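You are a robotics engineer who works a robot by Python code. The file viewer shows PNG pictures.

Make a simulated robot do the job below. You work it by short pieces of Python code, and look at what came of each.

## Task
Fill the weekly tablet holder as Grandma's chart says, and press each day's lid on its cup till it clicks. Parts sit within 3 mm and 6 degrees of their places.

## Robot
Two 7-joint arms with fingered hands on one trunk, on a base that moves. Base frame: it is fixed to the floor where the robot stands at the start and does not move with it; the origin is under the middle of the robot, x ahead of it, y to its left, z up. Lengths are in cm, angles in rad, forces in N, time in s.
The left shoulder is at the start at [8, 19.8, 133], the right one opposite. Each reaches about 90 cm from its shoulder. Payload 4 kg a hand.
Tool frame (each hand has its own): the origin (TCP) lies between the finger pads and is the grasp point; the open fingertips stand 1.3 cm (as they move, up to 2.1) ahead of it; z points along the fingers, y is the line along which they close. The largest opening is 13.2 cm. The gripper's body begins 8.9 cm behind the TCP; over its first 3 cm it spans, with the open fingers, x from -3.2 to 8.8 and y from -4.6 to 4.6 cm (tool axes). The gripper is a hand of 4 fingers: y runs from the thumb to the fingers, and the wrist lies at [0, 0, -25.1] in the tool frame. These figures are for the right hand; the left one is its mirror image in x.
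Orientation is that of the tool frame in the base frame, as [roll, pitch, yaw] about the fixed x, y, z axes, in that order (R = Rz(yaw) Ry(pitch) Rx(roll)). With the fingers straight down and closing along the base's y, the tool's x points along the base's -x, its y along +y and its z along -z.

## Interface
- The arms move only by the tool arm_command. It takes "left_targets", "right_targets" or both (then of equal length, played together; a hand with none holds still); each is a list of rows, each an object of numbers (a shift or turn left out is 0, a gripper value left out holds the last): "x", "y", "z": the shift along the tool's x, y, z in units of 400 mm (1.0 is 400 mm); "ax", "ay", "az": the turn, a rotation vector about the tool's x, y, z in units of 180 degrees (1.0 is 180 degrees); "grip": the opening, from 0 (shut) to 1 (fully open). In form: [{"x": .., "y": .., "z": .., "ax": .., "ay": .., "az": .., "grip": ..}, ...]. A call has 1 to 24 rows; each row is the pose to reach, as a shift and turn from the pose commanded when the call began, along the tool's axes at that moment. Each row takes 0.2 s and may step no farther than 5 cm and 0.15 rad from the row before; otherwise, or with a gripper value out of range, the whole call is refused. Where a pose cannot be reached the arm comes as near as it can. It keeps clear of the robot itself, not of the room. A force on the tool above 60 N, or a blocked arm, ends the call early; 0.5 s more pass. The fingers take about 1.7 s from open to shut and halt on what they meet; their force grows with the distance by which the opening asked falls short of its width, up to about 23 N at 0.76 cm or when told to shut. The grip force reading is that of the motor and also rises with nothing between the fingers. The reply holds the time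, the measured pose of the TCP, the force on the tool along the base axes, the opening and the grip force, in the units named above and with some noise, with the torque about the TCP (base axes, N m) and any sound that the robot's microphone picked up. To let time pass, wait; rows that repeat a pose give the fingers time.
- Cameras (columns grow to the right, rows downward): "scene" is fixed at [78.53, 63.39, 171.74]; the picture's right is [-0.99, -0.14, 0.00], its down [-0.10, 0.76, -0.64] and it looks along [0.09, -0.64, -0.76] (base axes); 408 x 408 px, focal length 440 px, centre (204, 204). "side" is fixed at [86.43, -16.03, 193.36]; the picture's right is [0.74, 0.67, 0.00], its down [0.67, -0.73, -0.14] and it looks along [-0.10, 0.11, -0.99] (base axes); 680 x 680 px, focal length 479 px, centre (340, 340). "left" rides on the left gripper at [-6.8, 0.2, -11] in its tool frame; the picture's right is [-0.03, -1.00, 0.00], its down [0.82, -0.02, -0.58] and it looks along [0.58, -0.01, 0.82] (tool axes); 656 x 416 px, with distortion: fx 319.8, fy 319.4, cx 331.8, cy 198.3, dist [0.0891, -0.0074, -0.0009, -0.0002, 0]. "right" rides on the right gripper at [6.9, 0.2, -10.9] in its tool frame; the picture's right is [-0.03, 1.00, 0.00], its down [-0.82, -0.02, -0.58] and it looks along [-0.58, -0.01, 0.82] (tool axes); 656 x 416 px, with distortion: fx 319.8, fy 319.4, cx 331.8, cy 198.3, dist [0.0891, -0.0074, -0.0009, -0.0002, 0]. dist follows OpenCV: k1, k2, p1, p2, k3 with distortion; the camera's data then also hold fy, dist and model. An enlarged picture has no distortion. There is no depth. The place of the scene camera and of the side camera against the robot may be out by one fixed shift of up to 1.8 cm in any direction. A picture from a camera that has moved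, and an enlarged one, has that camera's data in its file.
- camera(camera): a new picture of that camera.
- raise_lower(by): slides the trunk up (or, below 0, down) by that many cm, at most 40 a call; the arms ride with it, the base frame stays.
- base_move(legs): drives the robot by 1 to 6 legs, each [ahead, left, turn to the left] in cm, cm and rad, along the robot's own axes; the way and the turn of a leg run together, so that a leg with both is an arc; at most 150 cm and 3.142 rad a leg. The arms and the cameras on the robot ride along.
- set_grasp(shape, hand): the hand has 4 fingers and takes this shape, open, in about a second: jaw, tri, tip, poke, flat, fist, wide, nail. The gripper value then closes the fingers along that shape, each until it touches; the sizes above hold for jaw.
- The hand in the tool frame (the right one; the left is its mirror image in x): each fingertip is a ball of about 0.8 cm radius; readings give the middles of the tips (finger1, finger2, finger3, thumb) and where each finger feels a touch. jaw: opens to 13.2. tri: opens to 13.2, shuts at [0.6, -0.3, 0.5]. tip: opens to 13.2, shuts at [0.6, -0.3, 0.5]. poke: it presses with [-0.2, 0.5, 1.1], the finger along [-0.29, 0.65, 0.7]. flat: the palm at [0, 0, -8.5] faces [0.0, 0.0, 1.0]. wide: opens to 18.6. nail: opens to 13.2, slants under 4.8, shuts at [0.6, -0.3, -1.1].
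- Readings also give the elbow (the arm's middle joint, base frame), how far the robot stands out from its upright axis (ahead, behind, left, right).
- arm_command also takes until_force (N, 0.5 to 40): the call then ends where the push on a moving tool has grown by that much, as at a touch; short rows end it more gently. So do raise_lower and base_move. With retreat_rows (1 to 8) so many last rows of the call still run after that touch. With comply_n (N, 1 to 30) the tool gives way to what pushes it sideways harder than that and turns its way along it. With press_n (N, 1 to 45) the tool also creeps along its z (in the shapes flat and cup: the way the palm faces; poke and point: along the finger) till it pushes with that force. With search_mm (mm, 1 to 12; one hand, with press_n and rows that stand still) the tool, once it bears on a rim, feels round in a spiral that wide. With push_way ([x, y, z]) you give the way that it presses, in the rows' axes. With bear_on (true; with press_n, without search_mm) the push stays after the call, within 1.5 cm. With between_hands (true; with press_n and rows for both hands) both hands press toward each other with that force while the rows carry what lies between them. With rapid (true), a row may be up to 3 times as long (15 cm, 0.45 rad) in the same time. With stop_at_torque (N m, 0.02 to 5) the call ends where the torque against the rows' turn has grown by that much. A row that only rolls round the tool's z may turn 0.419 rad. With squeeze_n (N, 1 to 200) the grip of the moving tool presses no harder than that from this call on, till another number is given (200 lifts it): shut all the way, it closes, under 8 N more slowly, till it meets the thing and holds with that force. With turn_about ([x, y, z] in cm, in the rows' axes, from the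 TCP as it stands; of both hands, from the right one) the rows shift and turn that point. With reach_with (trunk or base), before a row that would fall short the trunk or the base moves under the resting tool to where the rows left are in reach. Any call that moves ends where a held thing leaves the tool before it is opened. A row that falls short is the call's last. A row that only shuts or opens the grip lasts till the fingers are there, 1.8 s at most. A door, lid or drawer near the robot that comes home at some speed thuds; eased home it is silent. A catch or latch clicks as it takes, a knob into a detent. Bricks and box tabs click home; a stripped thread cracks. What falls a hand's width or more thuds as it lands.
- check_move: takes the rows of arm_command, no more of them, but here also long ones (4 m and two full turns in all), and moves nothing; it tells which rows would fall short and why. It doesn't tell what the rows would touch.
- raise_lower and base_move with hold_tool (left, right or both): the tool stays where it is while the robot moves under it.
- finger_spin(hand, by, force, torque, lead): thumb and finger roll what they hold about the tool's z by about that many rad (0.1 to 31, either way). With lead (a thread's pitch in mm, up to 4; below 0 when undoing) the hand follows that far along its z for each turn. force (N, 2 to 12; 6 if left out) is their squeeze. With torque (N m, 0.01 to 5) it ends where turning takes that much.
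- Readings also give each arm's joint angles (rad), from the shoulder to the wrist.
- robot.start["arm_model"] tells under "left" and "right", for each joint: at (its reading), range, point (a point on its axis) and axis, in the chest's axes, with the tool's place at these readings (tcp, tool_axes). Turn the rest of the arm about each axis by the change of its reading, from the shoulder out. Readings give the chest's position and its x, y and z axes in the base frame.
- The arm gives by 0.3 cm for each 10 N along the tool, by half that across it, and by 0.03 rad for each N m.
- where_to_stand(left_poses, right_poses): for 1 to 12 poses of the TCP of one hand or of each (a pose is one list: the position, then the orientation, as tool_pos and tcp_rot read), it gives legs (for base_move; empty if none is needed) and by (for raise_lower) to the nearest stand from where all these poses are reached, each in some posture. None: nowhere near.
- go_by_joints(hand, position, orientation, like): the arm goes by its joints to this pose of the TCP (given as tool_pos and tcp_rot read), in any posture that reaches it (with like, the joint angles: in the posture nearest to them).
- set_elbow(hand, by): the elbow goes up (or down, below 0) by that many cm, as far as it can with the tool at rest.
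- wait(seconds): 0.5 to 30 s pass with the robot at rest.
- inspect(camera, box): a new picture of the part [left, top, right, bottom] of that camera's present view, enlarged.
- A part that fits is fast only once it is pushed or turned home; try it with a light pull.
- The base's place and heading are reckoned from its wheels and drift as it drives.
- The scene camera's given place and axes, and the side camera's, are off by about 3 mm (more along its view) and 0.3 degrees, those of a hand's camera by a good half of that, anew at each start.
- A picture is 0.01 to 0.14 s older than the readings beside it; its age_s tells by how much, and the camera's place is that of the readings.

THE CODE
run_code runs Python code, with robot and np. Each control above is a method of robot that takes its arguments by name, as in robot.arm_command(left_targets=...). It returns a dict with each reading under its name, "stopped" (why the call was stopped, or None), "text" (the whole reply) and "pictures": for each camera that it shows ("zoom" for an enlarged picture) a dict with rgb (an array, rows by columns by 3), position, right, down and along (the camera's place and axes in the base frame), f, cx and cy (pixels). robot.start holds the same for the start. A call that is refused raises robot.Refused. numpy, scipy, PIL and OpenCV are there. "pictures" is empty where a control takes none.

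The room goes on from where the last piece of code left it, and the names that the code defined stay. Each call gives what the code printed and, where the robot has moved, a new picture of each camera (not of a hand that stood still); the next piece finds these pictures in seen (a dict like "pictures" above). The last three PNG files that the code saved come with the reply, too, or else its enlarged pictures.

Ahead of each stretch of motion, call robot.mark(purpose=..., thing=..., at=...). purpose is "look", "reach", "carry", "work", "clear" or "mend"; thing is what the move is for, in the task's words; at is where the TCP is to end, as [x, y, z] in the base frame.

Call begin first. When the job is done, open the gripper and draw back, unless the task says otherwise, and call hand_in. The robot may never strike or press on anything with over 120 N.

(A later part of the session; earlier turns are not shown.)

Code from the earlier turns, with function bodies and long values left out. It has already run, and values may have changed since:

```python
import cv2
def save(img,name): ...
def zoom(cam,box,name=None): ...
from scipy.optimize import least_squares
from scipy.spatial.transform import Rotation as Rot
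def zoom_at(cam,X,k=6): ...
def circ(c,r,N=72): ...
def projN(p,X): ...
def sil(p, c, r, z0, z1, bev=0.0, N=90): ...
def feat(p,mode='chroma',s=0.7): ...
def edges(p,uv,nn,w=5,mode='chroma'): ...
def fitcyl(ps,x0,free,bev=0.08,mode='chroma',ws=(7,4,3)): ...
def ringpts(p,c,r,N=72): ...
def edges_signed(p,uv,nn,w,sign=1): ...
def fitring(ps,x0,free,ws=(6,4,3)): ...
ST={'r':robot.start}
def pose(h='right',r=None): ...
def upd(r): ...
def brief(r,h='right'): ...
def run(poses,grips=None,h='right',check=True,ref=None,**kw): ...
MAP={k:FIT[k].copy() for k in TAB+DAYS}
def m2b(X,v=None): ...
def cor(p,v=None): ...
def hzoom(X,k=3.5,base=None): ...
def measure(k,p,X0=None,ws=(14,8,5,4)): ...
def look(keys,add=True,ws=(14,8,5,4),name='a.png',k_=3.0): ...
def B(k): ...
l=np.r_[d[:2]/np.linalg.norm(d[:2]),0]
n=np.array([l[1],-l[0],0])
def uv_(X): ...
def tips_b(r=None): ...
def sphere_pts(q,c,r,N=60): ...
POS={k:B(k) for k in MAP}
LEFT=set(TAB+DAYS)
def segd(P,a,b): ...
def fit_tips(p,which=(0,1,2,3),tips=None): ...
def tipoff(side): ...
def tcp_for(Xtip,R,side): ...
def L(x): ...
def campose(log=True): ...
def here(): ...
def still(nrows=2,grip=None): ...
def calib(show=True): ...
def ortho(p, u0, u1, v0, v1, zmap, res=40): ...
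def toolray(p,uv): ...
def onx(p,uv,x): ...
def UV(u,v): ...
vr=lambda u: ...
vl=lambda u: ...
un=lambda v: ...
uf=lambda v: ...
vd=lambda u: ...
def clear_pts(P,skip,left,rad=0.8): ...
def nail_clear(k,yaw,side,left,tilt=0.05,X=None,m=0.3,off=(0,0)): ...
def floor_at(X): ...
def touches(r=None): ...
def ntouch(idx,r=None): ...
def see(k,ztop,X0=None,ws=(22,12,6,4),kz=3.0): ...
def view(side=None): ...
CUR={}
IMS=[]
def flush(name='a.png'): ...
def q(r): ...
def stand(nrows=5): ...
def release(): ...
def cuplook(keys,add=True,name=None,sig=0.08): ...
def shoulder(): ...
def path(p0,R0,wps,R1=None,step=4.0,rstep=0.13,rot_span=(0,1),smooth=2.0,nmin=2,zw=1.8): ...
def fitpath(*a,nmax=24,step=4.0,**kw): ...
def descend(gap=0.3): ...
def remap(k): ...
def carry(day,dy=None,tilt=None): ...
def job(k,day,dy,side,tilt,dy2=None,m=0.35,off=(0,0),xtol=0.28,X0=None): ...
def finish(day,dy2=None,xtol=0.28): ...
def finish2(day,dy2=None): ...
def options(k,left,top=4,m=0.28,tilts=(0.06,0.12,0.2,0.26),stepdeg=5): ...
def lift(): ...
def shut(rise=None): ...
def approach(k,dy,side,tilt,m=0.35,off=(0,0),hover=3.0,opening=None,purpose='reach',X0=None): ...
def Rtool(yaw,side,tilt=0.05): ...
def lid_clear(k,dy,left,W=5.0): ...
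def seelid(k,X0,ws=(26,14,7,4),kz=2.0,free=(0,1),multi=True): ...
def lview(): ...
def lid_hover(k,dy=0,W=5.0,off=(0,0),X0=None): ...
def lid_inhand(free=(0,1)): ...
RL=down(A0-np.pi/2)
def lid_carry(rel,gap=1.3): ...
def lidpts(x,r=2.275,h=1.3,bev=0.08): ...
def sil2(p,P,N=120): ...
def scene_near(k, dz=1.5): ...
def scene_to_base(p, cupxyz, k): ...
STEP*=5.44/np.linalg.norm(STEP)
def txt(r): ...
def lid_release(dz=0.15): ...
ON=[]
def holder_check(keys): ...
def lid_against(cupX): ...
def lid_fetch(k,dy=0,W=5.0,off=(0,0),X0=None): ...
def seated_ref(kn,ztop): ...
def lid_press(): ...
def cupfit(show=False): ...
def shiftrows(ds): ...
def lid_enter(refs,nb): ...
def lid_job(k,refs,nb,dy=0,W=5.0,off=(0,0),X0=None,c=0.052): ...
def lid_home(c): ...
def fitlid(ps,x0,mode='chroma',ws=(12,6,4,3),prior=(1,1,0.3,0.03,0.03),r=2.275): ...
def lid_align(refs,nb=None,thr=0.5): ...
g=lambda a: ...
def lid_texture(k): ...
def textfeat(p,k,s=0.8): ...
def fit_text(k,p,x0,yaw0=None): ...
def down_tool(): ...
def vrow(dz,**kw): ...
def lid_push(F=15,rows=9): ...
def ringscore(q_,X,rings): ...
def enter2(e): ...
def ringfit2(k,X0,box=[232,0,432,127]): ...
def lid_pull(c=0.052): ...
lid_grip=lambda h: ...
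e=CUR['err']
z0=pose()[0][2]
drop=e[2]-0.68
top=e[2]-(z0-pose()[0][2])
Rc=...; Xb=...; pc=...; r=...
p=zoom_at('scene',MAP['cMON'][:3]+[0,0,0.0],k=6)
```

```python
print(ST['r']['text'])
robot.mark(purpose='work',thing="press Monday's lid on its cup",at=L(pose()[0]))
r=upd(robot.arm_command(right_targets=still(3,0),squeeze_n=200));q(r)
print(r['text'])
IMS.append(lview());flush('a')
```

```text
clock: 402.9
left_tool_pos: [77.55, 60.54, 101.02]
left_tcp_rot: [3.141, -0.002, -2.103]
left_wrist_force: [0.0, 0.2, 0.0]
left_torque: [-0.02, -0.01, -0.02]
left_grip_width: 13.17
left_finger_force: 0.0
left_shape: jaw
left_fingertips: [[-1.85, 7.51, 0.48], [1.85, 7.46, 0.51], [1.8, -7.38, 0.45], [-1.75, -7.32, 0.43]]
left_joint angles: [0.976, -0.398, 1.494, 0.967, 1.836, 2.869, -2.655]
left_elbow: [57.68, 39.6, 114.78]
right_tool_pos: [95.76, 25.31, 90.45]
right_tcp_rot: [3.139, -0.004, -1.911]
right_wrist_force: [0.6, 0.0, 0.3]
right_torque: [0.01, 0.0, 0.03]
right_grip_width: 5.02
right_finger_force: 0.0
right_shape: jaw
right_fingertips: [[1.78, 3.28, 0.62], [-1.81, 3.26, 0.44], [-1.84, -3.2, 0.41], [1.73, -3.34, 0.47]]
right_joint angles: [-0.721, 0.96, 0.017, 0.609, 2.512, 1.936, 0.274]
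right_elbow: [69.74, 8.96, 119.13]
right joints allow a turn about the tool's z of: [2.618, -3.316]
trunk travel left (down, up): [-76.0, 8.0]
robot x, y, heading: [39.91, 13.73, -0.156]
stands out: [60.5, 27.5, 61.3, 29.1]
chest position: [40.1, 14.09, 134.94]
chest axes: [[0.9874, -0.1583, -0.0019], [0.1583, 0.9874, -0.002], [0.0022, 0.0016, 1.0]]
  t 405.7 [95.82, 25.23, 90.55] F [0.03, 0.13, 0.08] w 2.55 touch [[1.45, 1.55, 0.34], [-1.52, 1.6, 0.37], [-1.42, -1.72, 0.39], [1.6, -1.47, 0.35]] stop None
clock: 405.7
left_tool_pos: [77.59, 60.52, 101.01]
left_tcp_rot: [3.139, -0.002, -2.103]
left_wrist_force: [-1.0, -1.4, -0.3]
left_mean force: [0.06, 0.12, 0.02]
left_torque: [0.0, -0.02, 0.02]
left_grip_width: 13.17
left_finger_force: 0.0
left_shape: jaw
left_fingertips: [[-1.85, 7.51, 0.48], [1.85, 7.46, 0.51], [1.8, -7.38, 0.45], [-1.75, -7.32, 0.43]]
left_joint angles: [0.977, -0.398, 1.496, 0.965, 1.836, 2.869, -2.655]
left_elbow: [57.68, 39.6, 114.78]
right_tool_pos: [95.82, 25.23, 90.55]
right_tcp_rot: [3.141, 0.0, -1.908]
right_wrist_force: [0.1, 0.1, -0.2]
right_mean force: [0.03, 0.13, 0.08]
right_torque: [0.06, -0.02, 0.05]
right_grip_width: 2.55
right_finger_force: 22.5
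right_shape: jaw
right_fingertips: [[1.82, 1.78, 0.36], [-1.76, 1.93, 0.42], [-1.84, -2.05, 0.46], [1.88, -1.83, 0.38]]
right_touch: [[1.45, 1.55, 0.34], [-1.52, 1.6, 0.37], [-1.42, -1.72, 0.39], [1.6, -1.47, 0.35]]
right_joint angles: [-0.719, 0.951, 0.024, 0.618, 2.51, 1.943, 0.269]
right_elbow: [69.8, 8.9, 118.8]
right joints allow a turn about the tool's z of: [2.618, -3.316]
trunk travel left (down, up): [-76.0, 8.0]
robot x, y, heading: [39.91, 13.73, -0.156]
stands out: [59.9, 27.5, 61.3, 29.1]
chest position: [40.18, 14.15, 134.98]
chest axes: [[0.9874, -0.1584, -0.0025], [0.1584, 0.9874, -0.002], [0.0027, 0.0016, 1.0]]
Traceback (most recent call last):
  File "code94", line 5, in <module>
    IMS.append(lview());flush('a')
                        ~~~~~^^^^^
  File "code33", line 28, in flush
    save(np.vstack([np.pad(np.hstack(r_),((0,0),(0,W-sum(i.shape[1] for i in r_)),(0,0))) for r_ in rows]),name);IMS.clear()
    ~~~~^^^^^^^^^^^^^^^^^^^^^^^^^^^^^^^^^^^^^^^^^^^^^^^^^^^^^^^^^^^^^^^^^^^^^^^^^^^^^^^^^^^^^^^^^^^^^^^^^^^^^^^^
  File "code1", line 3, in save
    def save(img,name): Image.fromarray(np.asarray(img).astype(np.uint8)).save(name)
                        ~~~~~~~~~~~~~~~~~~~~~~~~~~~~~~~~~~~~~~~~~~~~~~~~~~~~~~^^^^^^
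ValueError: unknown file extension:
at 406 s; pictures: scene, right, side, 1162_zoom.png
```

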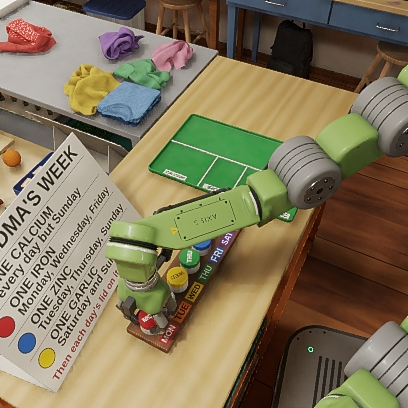

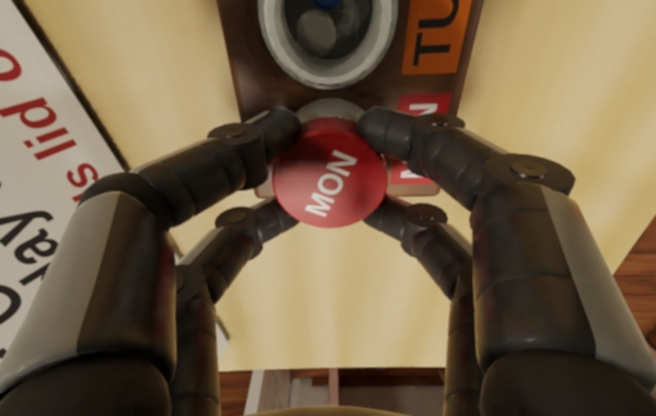

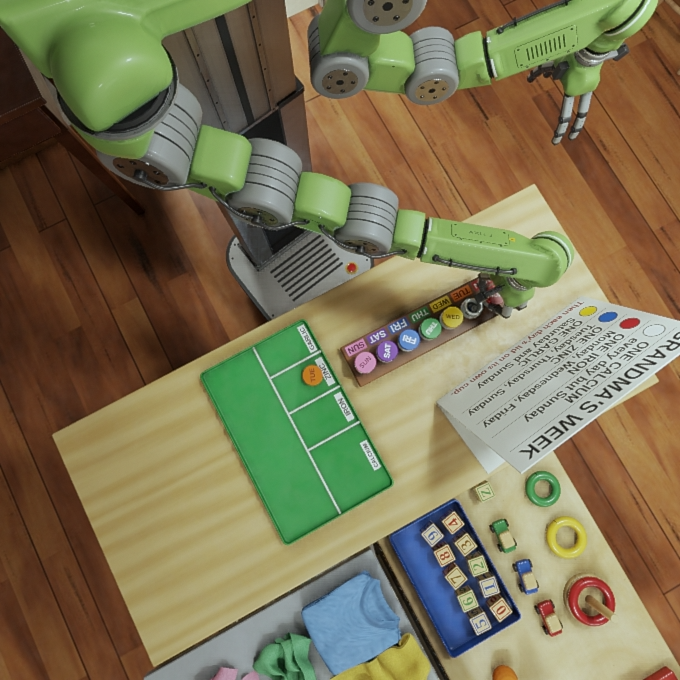

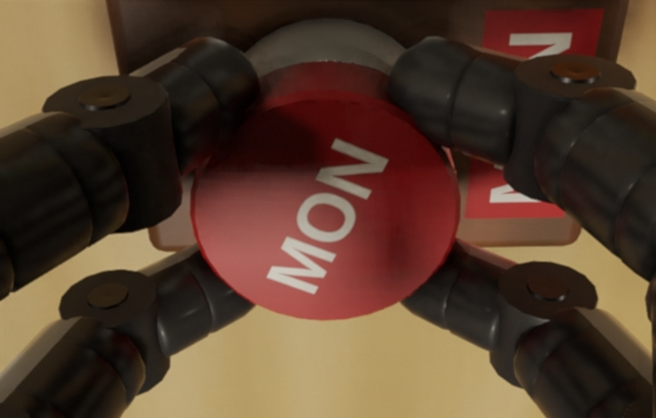

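```python
IMS.clear()
CUR['err']=np.r_[0,0,0.55]
z_before=pose()[0][2]
print(lid_push(15))
print([l_ for l_ in ST['r']['text'].split('\n') if not l_.startswith(('left_','right_joint','chest','stands'))])
flush('a.png')
```

```text
t 407.6 [95.75, 25.27, 90.16] F [-3.76, -4.3, 12.68] w 2.58 touch [[1.58, 1.49, 0.41], [-1.45, 1.62, 0.34], [-1.56, -1.55, 0.47], [1.73, -1.32, 0.35]] stop None
  snap False lid top over rim about 0.16 force [-5.3, -5.9, 14.2]
(False, np.float64(0.15999999999999948))
['clock: 407.6', 'right_tool_pos: [95.75, 25.27, 90.16]', 'right_tcp_rot: [-3.141, 0.002, -1.91]', 'right_wrist_force: [-5.3, -5.9, 14.2]', 'right_mean force: [-3.76, -4.3, 12.68]', 'right_torque: [-0.03, 0.1, 0.03]', 'right_grip_width: 2.58', 'right_finger_force: 23.0', 'right_shape: jaw', 'right_fingertips: [[1.82, 1.78, 0.36], [-1.8, 1.85, 0.39], [-1.79, -1.86, 0.44], [2.05, -1.68, 0.39]]', 'right_touch: [[1.58, 1.49, 0.41], [-1.45, 1.62, 0.34], [-1.56, -1.55, 0.47], [1.73, -1.32, 0.35]]', 'right_elbow: [69.94, 9.05, 119.79]', "right joints allow a turn about the tool's z of: [2.618, -3.316]", 'trunk travel left (down, up): [-76.0, 8.0]', 'robot x, y, heading: [39.91, 13.73, -0.156]']
at 408 s; pictures: scene, right, side, a.png
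```

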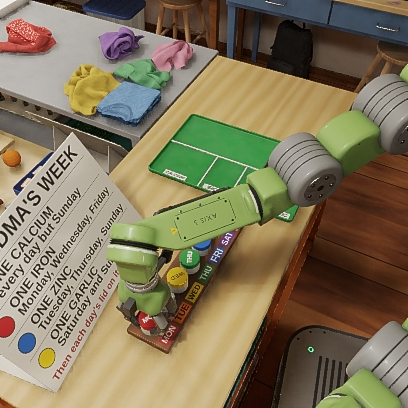

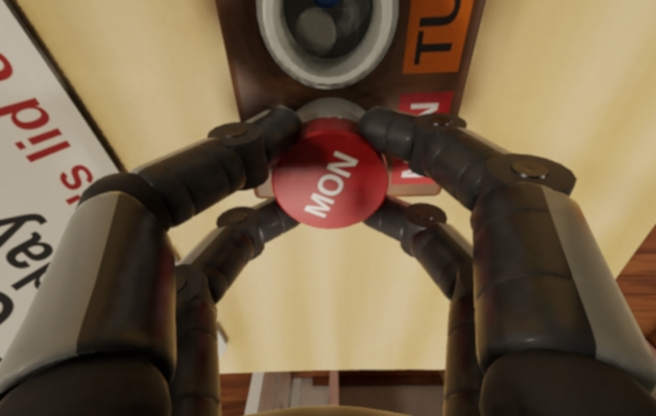

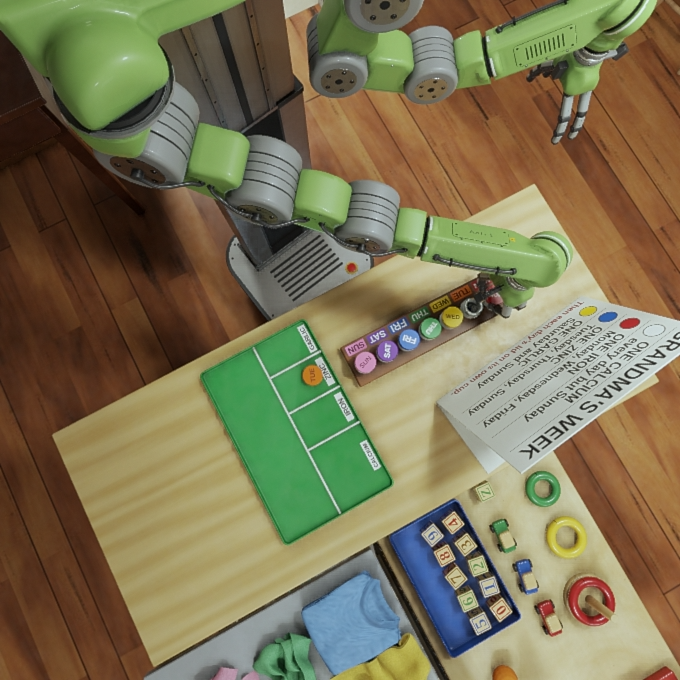

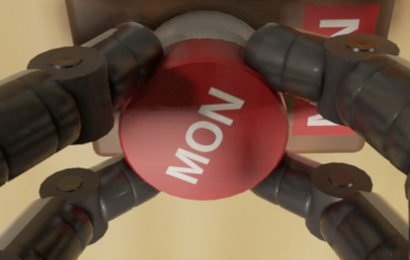

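```python
F,rose=lid_pull(0.058)
print([l_ for l_ in ST['r']['text'].split('\n') if not l_.startswith(('left_','right_joint','chest','stands'))])
IMS.append(lview());flush('a.png')
```

```text
t 409.2 [95.78, 25.44, 90.36] F [-0.26, -0.14, 0.43] w 2.57 touch [[1.49, 1.5, 0.39], [-1.51, 1.57, 0.43], [-1.43, -1.66, 0.44], [1.72, -1.4, 0.27]] stop None
  t 409.9 [95.78, 25.44, 90.37] F [0.86, 0.61, 0.49] w 2.57 touch [[1.51, 1.46, 0.41], [-1.44, 1.65, 0.45], [-1.47, -1.59, 0.53], [1.69, -1.39, 0.35]] stop None
  pull: hand rose 0.21 force 0.49
['clock: 409.9', 'right_tool_pos: [95.78, 25.44, 90.37]', 'right_tcp_rot: [3.139, -0.002, -1.908]', 'right_wrist_force: [0.2, 1.0, 1.1]', 'right_mean force: [0.86, 0.61, 0.49]', 'right_torque: [0.05, 0.05, 0.04]', 'right_grip_width: 2.57', 'right_finger_force: 23.0', 'right_shape: jaw', 'right_fingertips: [[1.82, 1.78, 0.36], [-1.8, 1.85, 0.39], [-1.87, -1.96, 0.42], [2.05, -1.68, 0.39]]', 'right_touch: [[1.51, 1.46, 0.41], [-1.44, 1.65, 0.45], [-1.47, -1.59, 0.53], [1.69, -1.39, 0.35]]', 'right_elbow: [69.74, 9.09, 118.71]', "right joints allow a turn about the tool's z of: [2.618, -3.316]", 'trunk travel left (down, up): [-76.0, 8.0]', 'robot x, y, heading: [39.91, 13.73, -0.156]']
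at 410 s; pictures: scene, side, a.png
```

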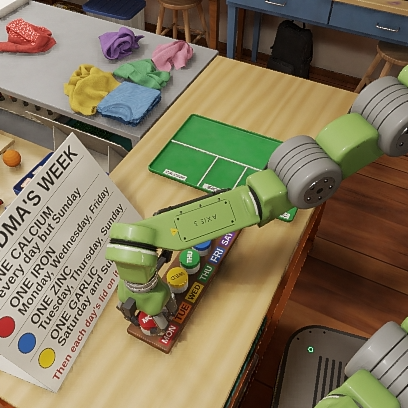

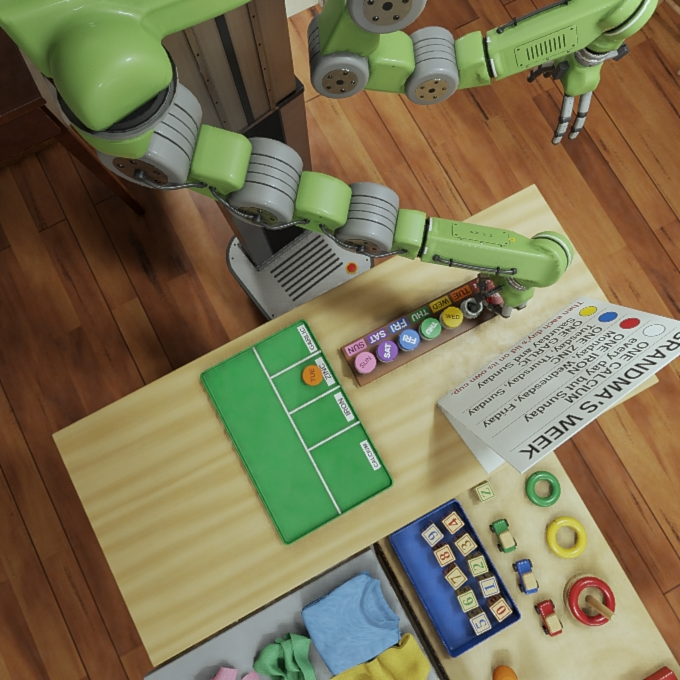

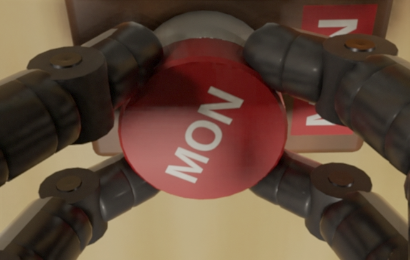

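```python
z0=pose()[0][2]
r=upd(robot.arm_command(right_targets=[vrow(-0.15),vrow(-0.27),vrow(-0.27),vrow(-0.27)]));q(r)
print(pose()[0][2]-z0,[l_ for l_ in r['text'].split('\n') if not l_.startswith(('left_','right_joint','chest','stands'))])
IMS.append(lview());flush('a.png')
```

```text
t 411.9 [95.75, 25.14, 90.66] F [0.27, 0.13, 0.08] w 2.6 touch [[1.47, 1.54, 0.46], [-1.48, 1.63, 0.34], [-1.49, -1.61, 0.51], [1.65, -1.38, 0.3]] stop None heard: pop
0.28999999999999204 ['clock: 411.9', 'right_tool_pos: [95.75, 25.14, 90.66]', 'right_tcp_rot: [3.141, 0.0, -1.91]', 'right_wrist_force: [0.6, 0.2, 0.3]', 'right_mean force: [0.27, 0.13, 0.08]', 'right_torque: [-0.03, -0.03, 0.03]', 'right_grip_width: 2.6', 'right_finger_force: 22.7', 'right_shape: jaw', 'right_fingertips: [[1.82, 1.78, 0.36], [-1.8, 1.85, 0.39], [-1.87, -1.96, 0.42], [2.05, -1.68, 0.39]]', 'right_touch: [[1.47, 1.54, 0.46], [-1.48, 1.63, 0.34], [-1.49, -1.61, 0.51], [1.65, -1.38, 0.3]]', 'right_elbow: [69.6, 8.86, 118.94]', "right joints allow a turn about the tool's z of: [2.618, -3.316]", 'trunk travel left (down, up): [-76.0, 8.0]', 'robot x, y, heading: [39.91, 13.73, -0.156]', 'heard: pop']
at 412 s; pictures: scene, right, side, a.png
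```

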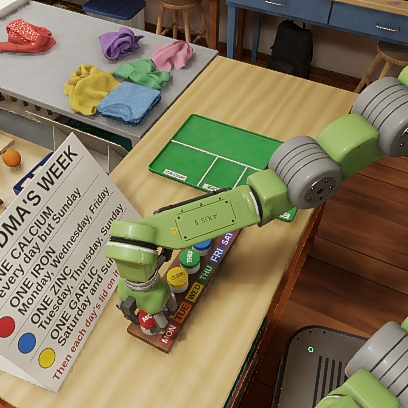

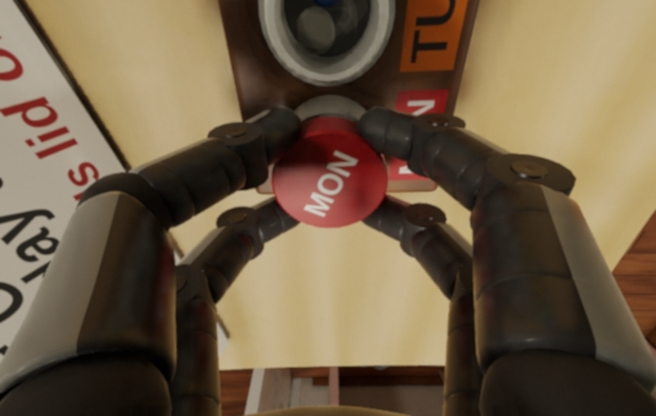

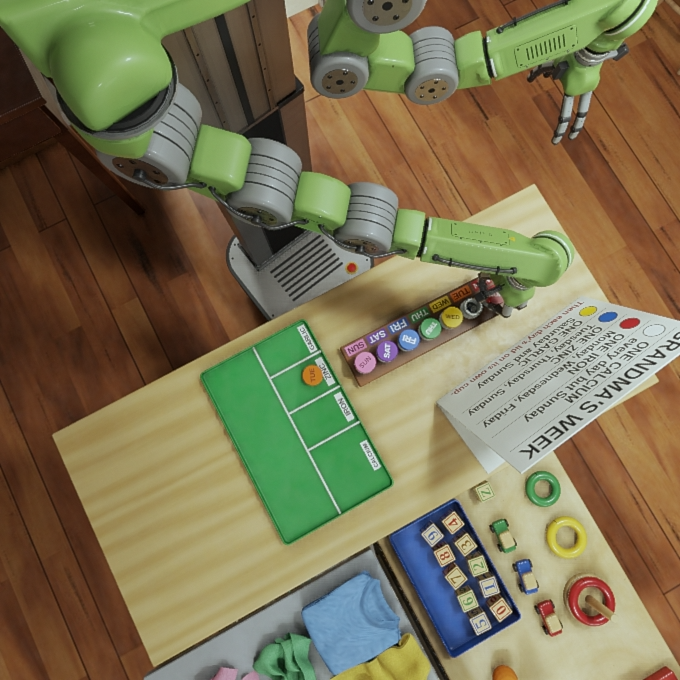

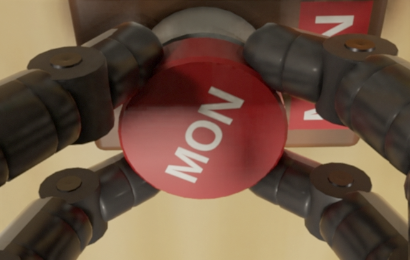

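```python
IMS.clear()
Xs=[ringfit2('TUE',[93.8,20.15]) for _ in range(2)]
XT=np.mean(Xs,0);cupX=XT-STEP
print('cupX',cupX, 'STEP',STEP)
CUR['rel']=np.array([0.,0.]);CUR['ztop']=-0.02
print(lid_against(cupX))
pc,Rc=campose();print(pc,Rot.from_matrix(Rc).as_euler('xyz'))
flush('a.png')
p=zoom('scene',[125,295,185,355],'b')
```

```text
ring [93.81 19.88 90.1 ] 4.091710804425035
ring [93.81 19.88 90.1 ] 4.257708407996703
cupX [95.66 25.   90.1 ] STEP [-1.85 -5.12  0.  ]
   edges used [92, 55]
  lid against the cup (u,v) [ 0.11 -0.02] top over rim 1.1 tilt [-3.61  2.04] score 0.84 in hand [ 0.12 -0.11 -0.49]
(array([ 0.09, -0.06,  1.1 ]), np.float64(0.8435374149659864))
[95.69 25.09 90.7 ] [ 3.14 -0.   -1.91]
at 412 s; pictures: a.png, b.png
```

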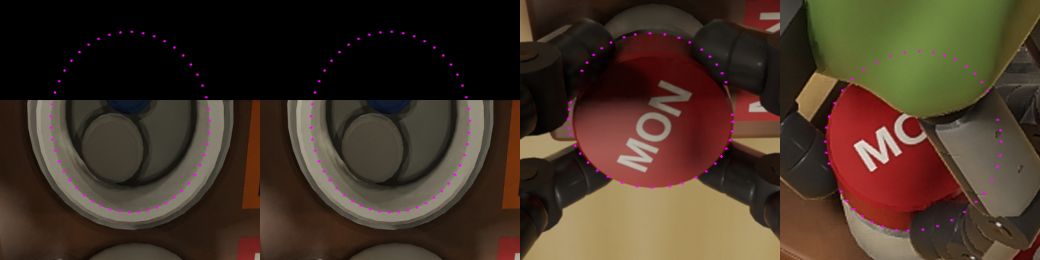

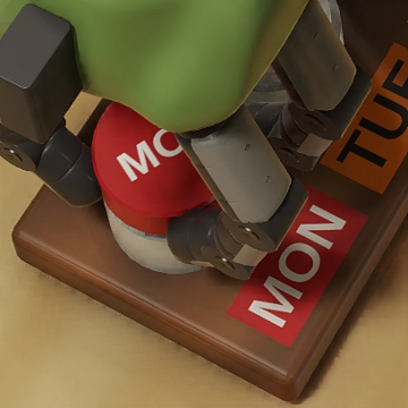

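```python
pc0,Rc0=campose();VREF=(XT-pc0).copy();print('VREF',VREF)
robot.mark(purpose='mend',thing="lift Monday's lid clear of its cup",at=L(pc0+[0,0,2.0]))
r=run([(pc0+[0,0,h_],RL) for h_ in (0.35,0.9,1.5,1.9,2.0)],ref=(pc0,Rc0));q(r)
IMS.clear();IMS.append(lview())
XT2=np.mean([ringfit2('TUE',XT[:2],box=[222,0,442,140]) for _ in range(2)],0)
pc,Rc=campose();print(pc,'ring',XT2,'lateral err',(pc-(XT2-VREF))[:2])
CUR['rel']=np.array([0.,0.]);CUR['ztop']=0.0
print(lid_against(XT2-STEP))
flush('a.png')
p=zoom('scene',[125,295,185,355],'b')
```

```text
VREF [-1.88 -5.21 -0.6 ]
  t 414.1 [95.61, 25.26, 92.47] F [-0.4, 0.3, -0.5] w 2.6 touch [[1.53, 1.49, 0.38], [-1.5, 1.57, 0.41], [-1.44, -1.57, 0.52], [1.69, -1.41, 0.24]] stop None
ring [93.85 20.   90.1 ] 3.828293541049863
ring [93.85 20.   90.1 ] 3.5569725115243433
[95.69 25.23 92.54] ring [93.85 20.   90.1 ] lateral err [-0.04  0.02]
   edges used [88, 51]
  lid against the cup (u,v) [ 0.05 -0.  ] top over rim 2.92 tilt [-3.55  1.83] score 0.85 in hand [ 0.1  -0.09 -0.47]
(array([ 0.05, -0.02,  2.92]), np.float64(0.8489208633093526))
at 414 s; pictures: scene, right, side, a.png, b.png
```

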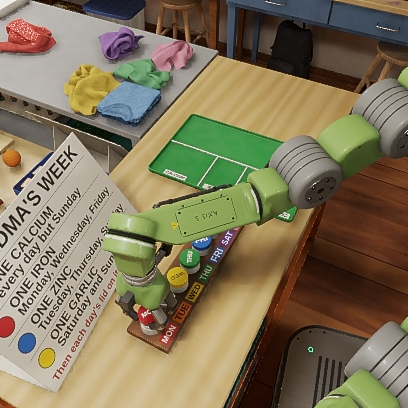

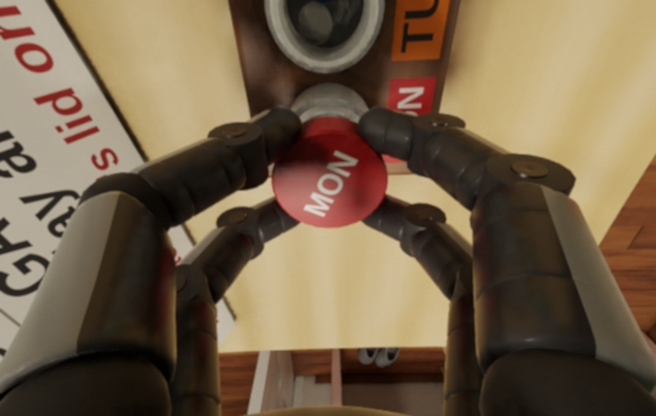

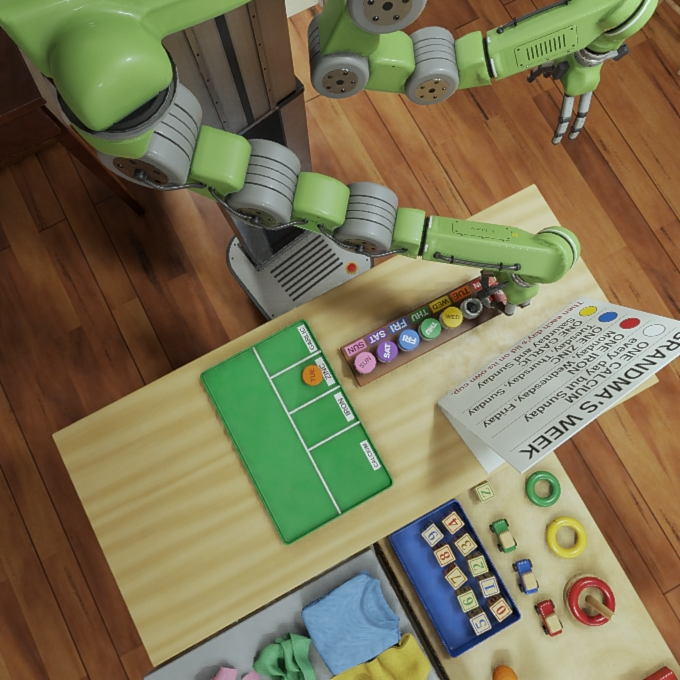

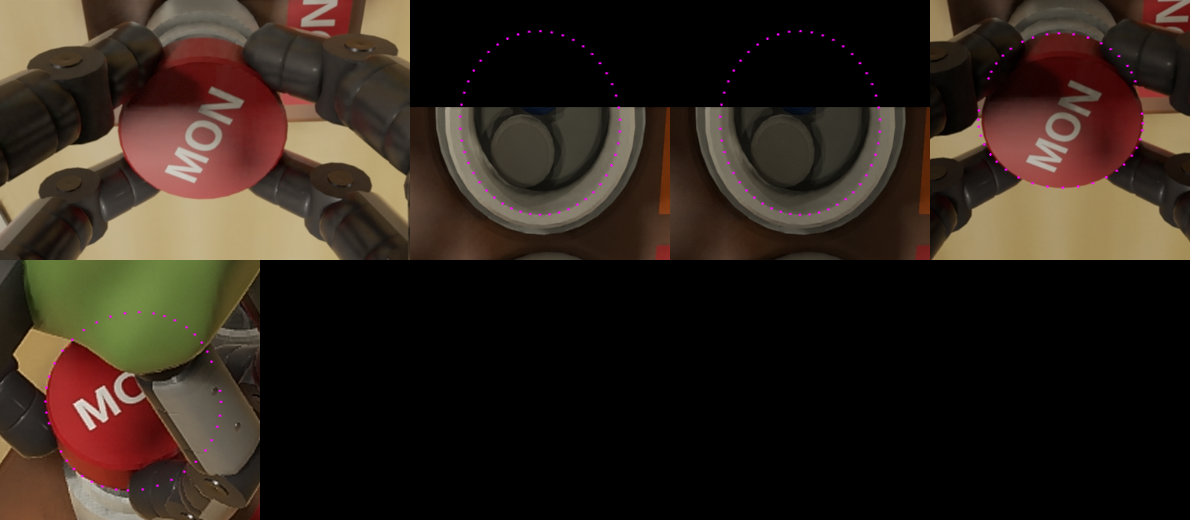

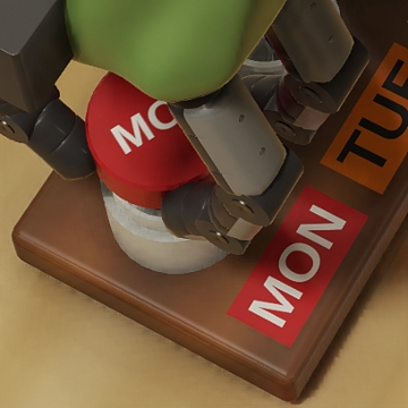

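```python
p=zoom('right',[256,105,406,235],'b');print(p['rgb'].shape,p['f'])
```

```text
(418, 656, 3) 1032.8
at 414 s; pictures: b.png
```

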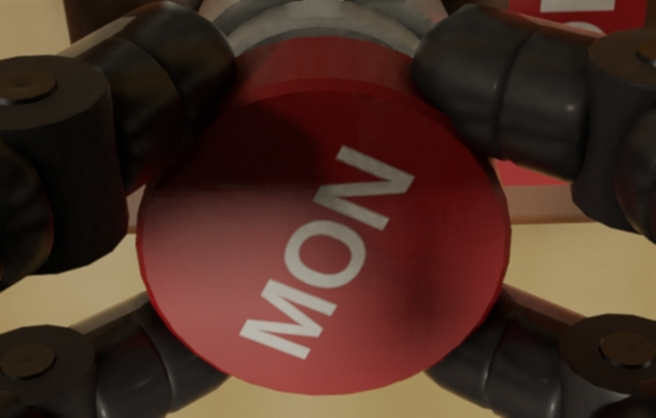

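```python
q_=cor(p);pc,Rc=campose()
pts_top=np.array([[137,235],[141,262],[152,293],[511,235],[508,262],[500,288],[325,394],[280,390],[370,389],[240,379],[410,378],[143,200],[505,190]],float)
pts_bot=np.array([[325,36],[290,38],[360,39],[255,48],[395,49]],float)
def res(y,lev=False):
    Rt=Rot.from_rotvec(n*y[3]+l*y[4]).as_matrix()
    A=projN(q_,circ([0,0,-0.06],2.26,720)@Rt.T+y[:3])-0.5;B=projN(q_,circ([0,0,-1.28],2.275,720)@Rt.T+y[:3])-0.5
    d=lambda P,C:np.array([np.linalg.norm(C-a,axis=1).min()*np.sign(np.linalg.norm(a-C.mean(0))-np.linalg.norm(C[np.linalg.norm(C-a,axis=1).argmin()]-C.mean(0))) for a in P])
    return np.r_[d(pts_top,A),d(pts_bot,B),y[3:]*(1000 if lev else 1)]
for lev in (True,False):
    o=least_squares(res,np.r_[pc+[0,0,0.1],0,0],args=(lev,),diff_step=None,x_scale=[.05,.05,.05,.01,.01],method='lm' if False else 'trf',jac=lambda y,lev:np.stack([(res(y+d_,lev)-res(y-d_,lev))/(2*np.abs(d_).sum()) for d_ in np.diag([.03,.03,.03,.01,.01])],1))
    print(lev,Rc.T@(o.x[:3]-pc),np.degrees(o.x[3:]),np.round(o.fun[:-2],1))
    y=o.x;Rt=Rot.from_rotvec(n*y[3]+l*y[4]).as_matrix()
    im=(255*(p['rgb']/255.)**0.6).astype(np.uint8).copy()
    for C in (circ([0,0,-0.06],2.26,72),circ([0,0,-1.28],2.275,72)):
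        for a in projN(q_,C@Rt.T+y[:3])-0.5: cv2.circle(im,(int(round(a[0])),int(round(a[1]))),1,(0,255,255),-1)
    save(im,'ab'[lev]+'.png')
```

```text
True [ 0.06 -0.02 -0.26] [ 0.   -0.01] [ 0.9 -0.6 -1.4 -0.2 -0.8 -1.  -0.7  0.2 -0.8  1.7  1.  -0.3  1.8 -0.9  0.8 -0.6 -0.7 -0.5]
False [ 0.05 -0.01 -0.25] [ 0.28 -0.34] [ 1.3 -0.5 -1.3  0.6 -0.5 -0.4 -0.8  0.5 -0.8  1.5  1.2  0.1  1.7 -0.7  0.6 -0.4  0.7 -0.7]
at 414 s; pictures: b.png, a.png
```

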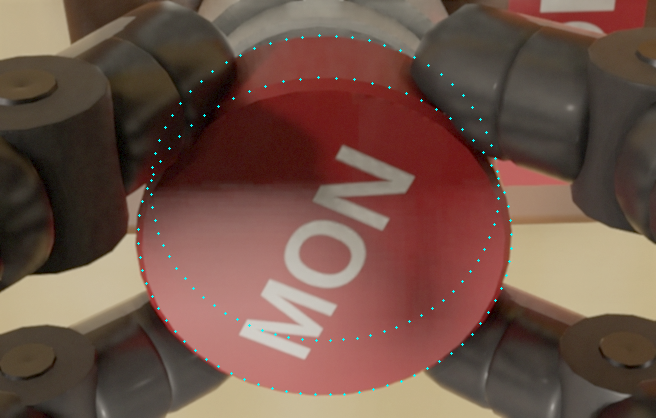

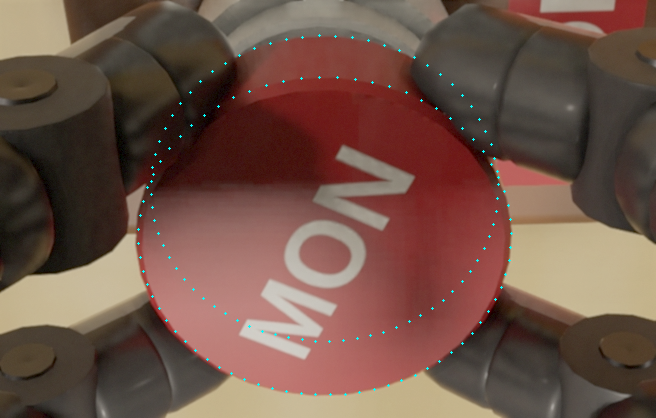

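```python
IMS.clear()
robot.mark(purpose='mend',thing="set Monday's lid on its cup again",at=L(pc-[0,0,1.85]))
ok=enter2(np.array([-0.02,0.0,2.69]))
XT3=ringfit2('TUE',XT2[:2]);pc,Rc=campose();print(ok,pc,'lateral err',(pc-(XT3-VREF))[:2])
if ok:
    print(lid_push(15))
    print([l_ for l_ in ST['r']['text'].split('\n') if not l_.startswith(('left_','right_joint','chest','stands'))])
flush('a.png')
```

```text
t 415.4 [95.73, 25.24, 90.65] F [-0.2, 0.4, -0.4] w 2.6 touch [[1.47, 1.48, 0.43], [-1.49, 1.64, 0.35], [-1.61, -1.67, 0.49], [1.74, -1.39, 0.33]] stop None
  entered to 0.87
ring [94.06 20.01 90.17] 4.322671626619114
True [95.97 25.22 90.76] lateral err [0.03 0.01]
  t 417.4 [95.72, 25.21, 89.96] F [-4.35, -3.87, 12.16] w 2.6 touch [[1.47, 1.48, 0.45], [-1.48, 1.64, 0.38], [-1.44, -1.58, 0.35], [1.69, -1.34, 0.26]] stop None heard: snap
  snap True lid top over rim about 0.18 force [-4.4, -4.3, 14.4]
(True, np.float64(0.17999999999999483))
['clock: 417.4', 'right_tool_pos: [95.72, 25.21, 89.96]', 'right_tcp_rot: [3.141, 0.009, -1.922]', 'right_wrist_force: [-4.4, -4.3, 14.4]', 'right_mean force: [-4.35, -3.87, 12.16]', 'right_torque: [-0.03, 0.09, 0.02]', 'right_grip_width: 2.6', 'right_finger_force: 23.0', 'right_shape: jaw', 'right_fingertips: [[1.82, 1.78, 0.36], [-1.8, 1.85, 0.39], [-1.84, -1.87, 0.41], [2.0, -1.68, 0.36]]', 'right_touch: [[1.47, 1.48, 0.45], [-1.48, 1.64, 0.38], [-1.44, -1.58, 0.35], [1.69, -1.34, 0.26]]', 'right_elbow: [69.8, 8.63, 118.9]', "right joints allow a turn about the tool's z of: [2.618, -3.316]", 'trunk travel left (down, up): [-76.0, 8.0]', 'robot x, y, heading: [39.91, 13.73, -0.156]', 'heard: snap']
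at 417 s; pictures: scene, right, side, a.png
```

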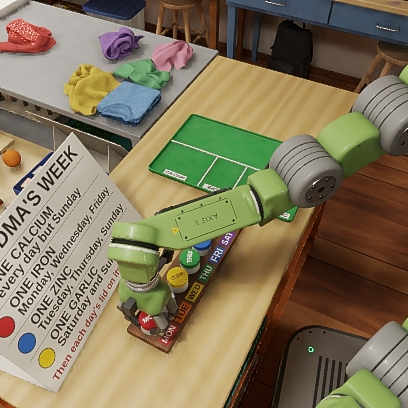

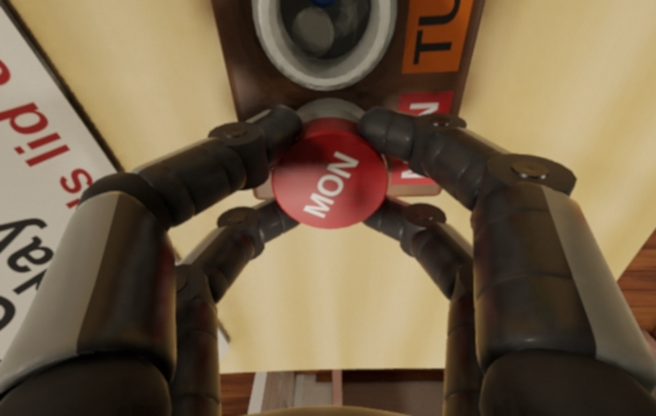

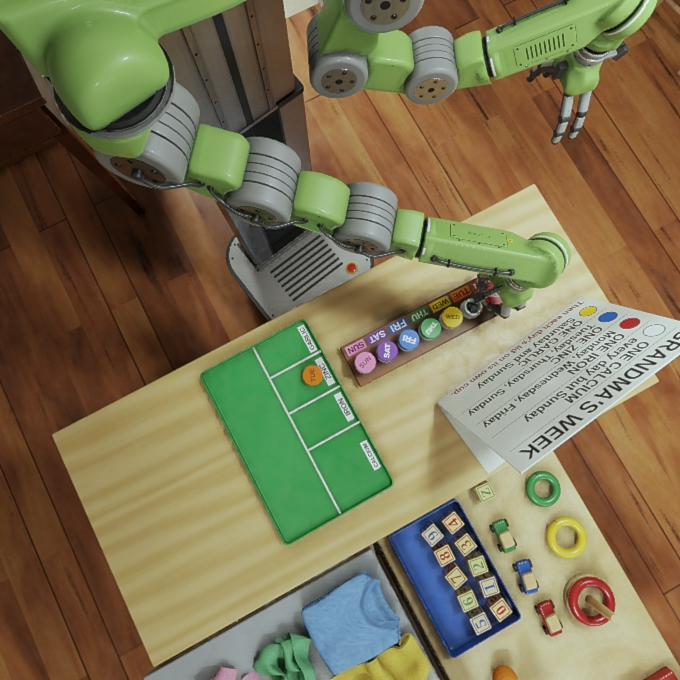

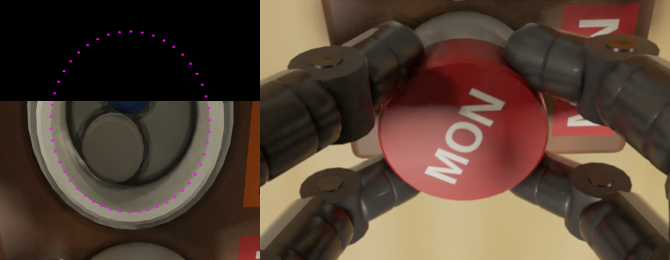

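```python
robot.mark(purpose='work',thing="light pull on Monday's lid to check it",at=L(pose()[0]+[0,0,0.4]))
z0=pose()[0][2];up=0.058*(13.7+0.5)
r=upd(robot.arm_command(right_targets=[vrow(-up*a) for a in (0.35,0.65,0.88,1,1,1,1)]));q(r)
print(pose()[0][2]-z0,r['right_wrist_force'],r['right_torque'],r['right_tcp_rot'])
IMS.append(lview());flush('a.png')
```

```text
t 418.9 [95.69, 25.18, 90.12] F [-2.82, -1.9, 3.29] w 2.59 touch [[1.52, 1.5, 0.4], [-1.41, 1.62, 0.37], [-1.52, -1.57, 0.45], [1.68, -1.42, 0.33]] stop None
0.1600000000000108 [-3.3, -1.2, 2.3] [-0.02, 0.04, 0.03] [3.139, 0.007, -1.919]
at 419 s; pictures: scene, side, a.png
```

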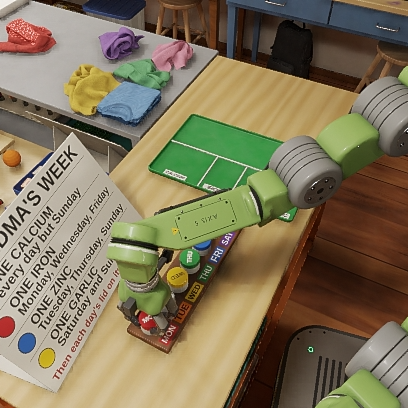

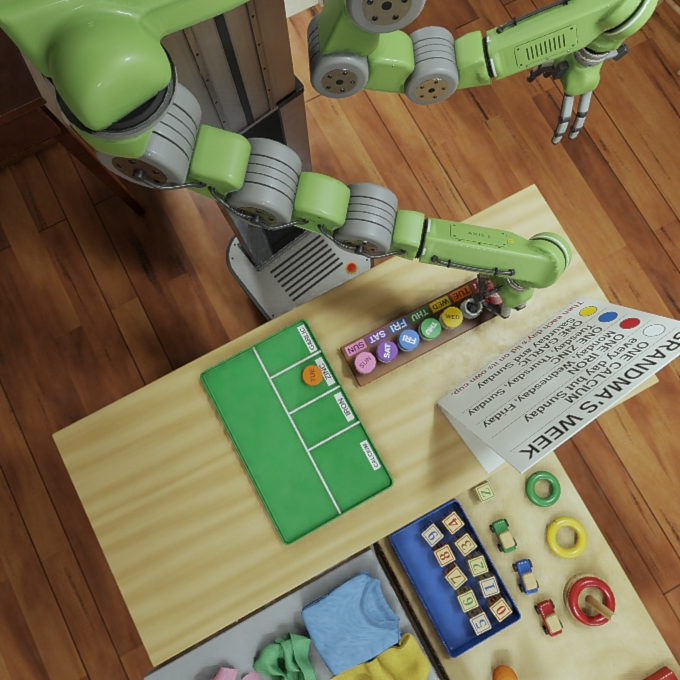

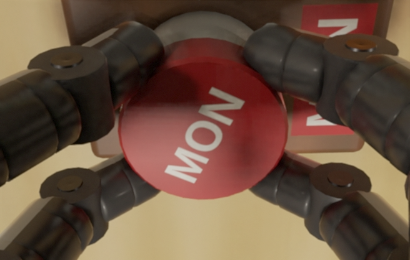

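```python
def brow(v,**kw):
    d=pose()[1].T@np.asarray(v,float)/40;return dict(x=float(d[0]),y=float(d[1]),z=float(d[2]),**kw)
z0=pose()[0][2];v=np.array([-0.03,-0.02,0.29])
r=upd(robot.arm_command(right_targets=[brow(v*a) for a in (0.3,0.6,0.85,1,1,1,1,1)],squeeze_n=10));q(r)
print(pose()[0][2]-z0,r['right_wrist_force'],r['right_torque'],r['right_tcp_rot'],r['right_finger_force'])
IMS.append(lview());flush('a.png')
```

```text
t 420.6 [95.72, 25.15, 90.19] F [0.05, 0.42, -3.11] w 2.57 touch [[1.53, 1.5, 0.5], [-1.5, 1.56, 0.43], [-1.5, -1.75, 0.5], [1.67, -1.52, 0.25]] stop None
0.06999999999999318 [0.4, 0.3, -3.6] [0.01, 0.01, 0.0] [-3.142, 0.005, -1.922] 10.5
at 421 s; pictures: scene, side, a.png
```

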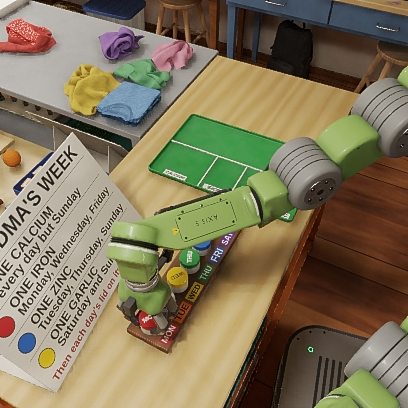

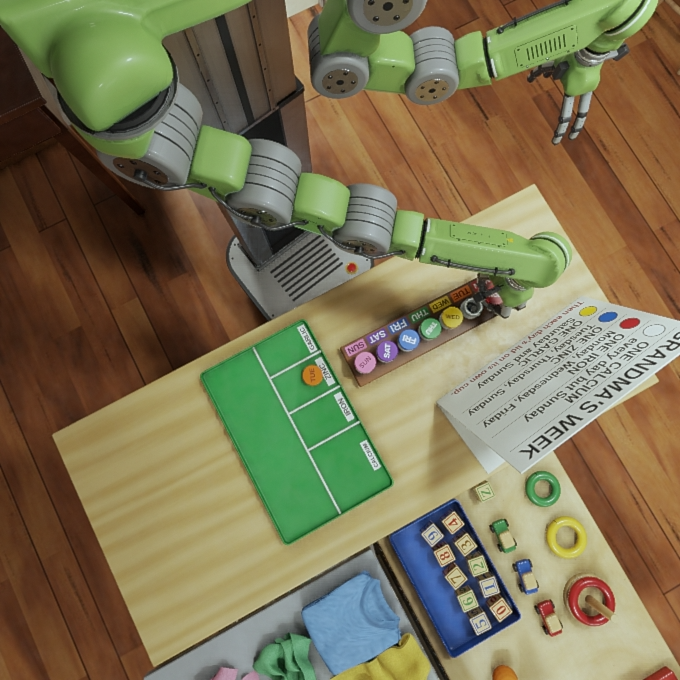

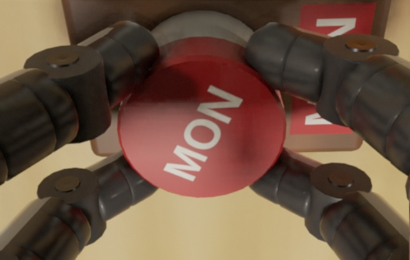

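```python
lid_release(0.12)
print(ST['r']['right_grip_width'],LEFT,ON)
IMS.append(lview());flush('a.png')
print(POS['TUE'],POS['cTUE'],POS['cWED'])
```

```text
  t 422.3 [95.7, 25.14, 90.18] F [0.0, 0.17, 0.22] w 5.06 touch None stop None
5.06 {'TUE'} ['SUN', 'SAT', 'FRI', 'THU', 'WED', 'MON']
[ 77.84 -14.84  86.87] [94.07 20.29 90.26] [92.22 15.19 90.26]
at 422 s; pictures: scene, right, side, a.png
```

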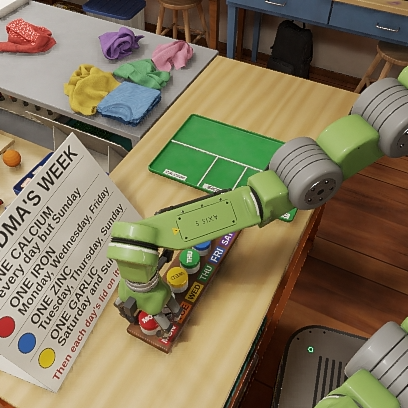

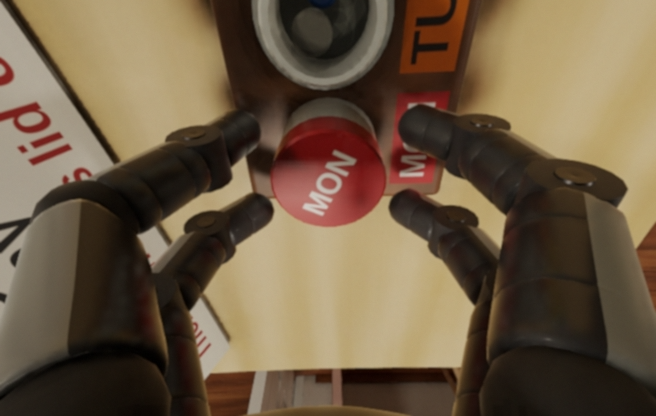

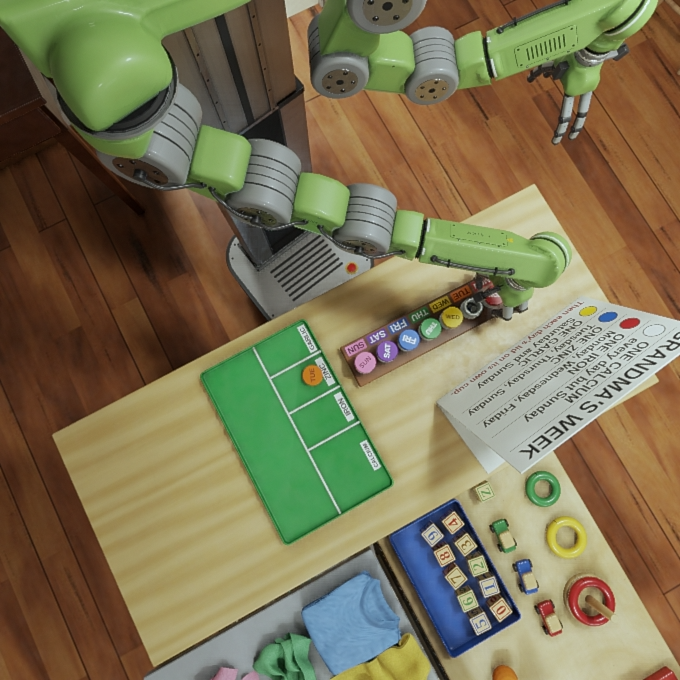

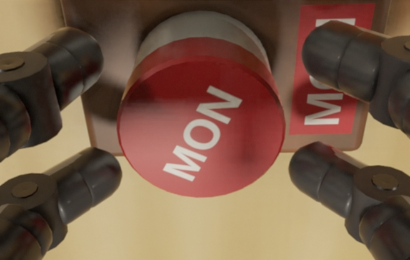

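```python
IMS.clear()
XT4=np.mean([ringfit2('TUE',XT2[:2]) for _ in range(3)],0);print('TUE cup',XT4)
IMS.clear()
ok=lid_hover('TUE',0,4.8,(0,-0.2),POS['TUE']+[0.05,0,0]);print(ok)
holder_check(['TUE'])
flush('a.png')
p=zoom('side',[335,255,520,400],'b')
```

```text
ring [93.91 19.99 90.28] 4.0614533702970625
ring [93.91 19.99 90.28] 4.2915368976897055
ring [93.91 19.99 90.28] 4.205126863422834
TUE cup [93.91 19.99 90.28]
  t 428.4 [78.13, -14.96, 89.76] F [-0.2, 0.0, 0.4] w 4.75 touch None stop None
  seen TUE [ 77.84 -14.8   86.81] off [-0.05  0.04] score 0.61
True
  holder TUE scene [-0.   -0.03] 0.16 side [-0.   -0.03] 0.08
at 428 s; pictures: scene, right, side, a.png, b.png
```

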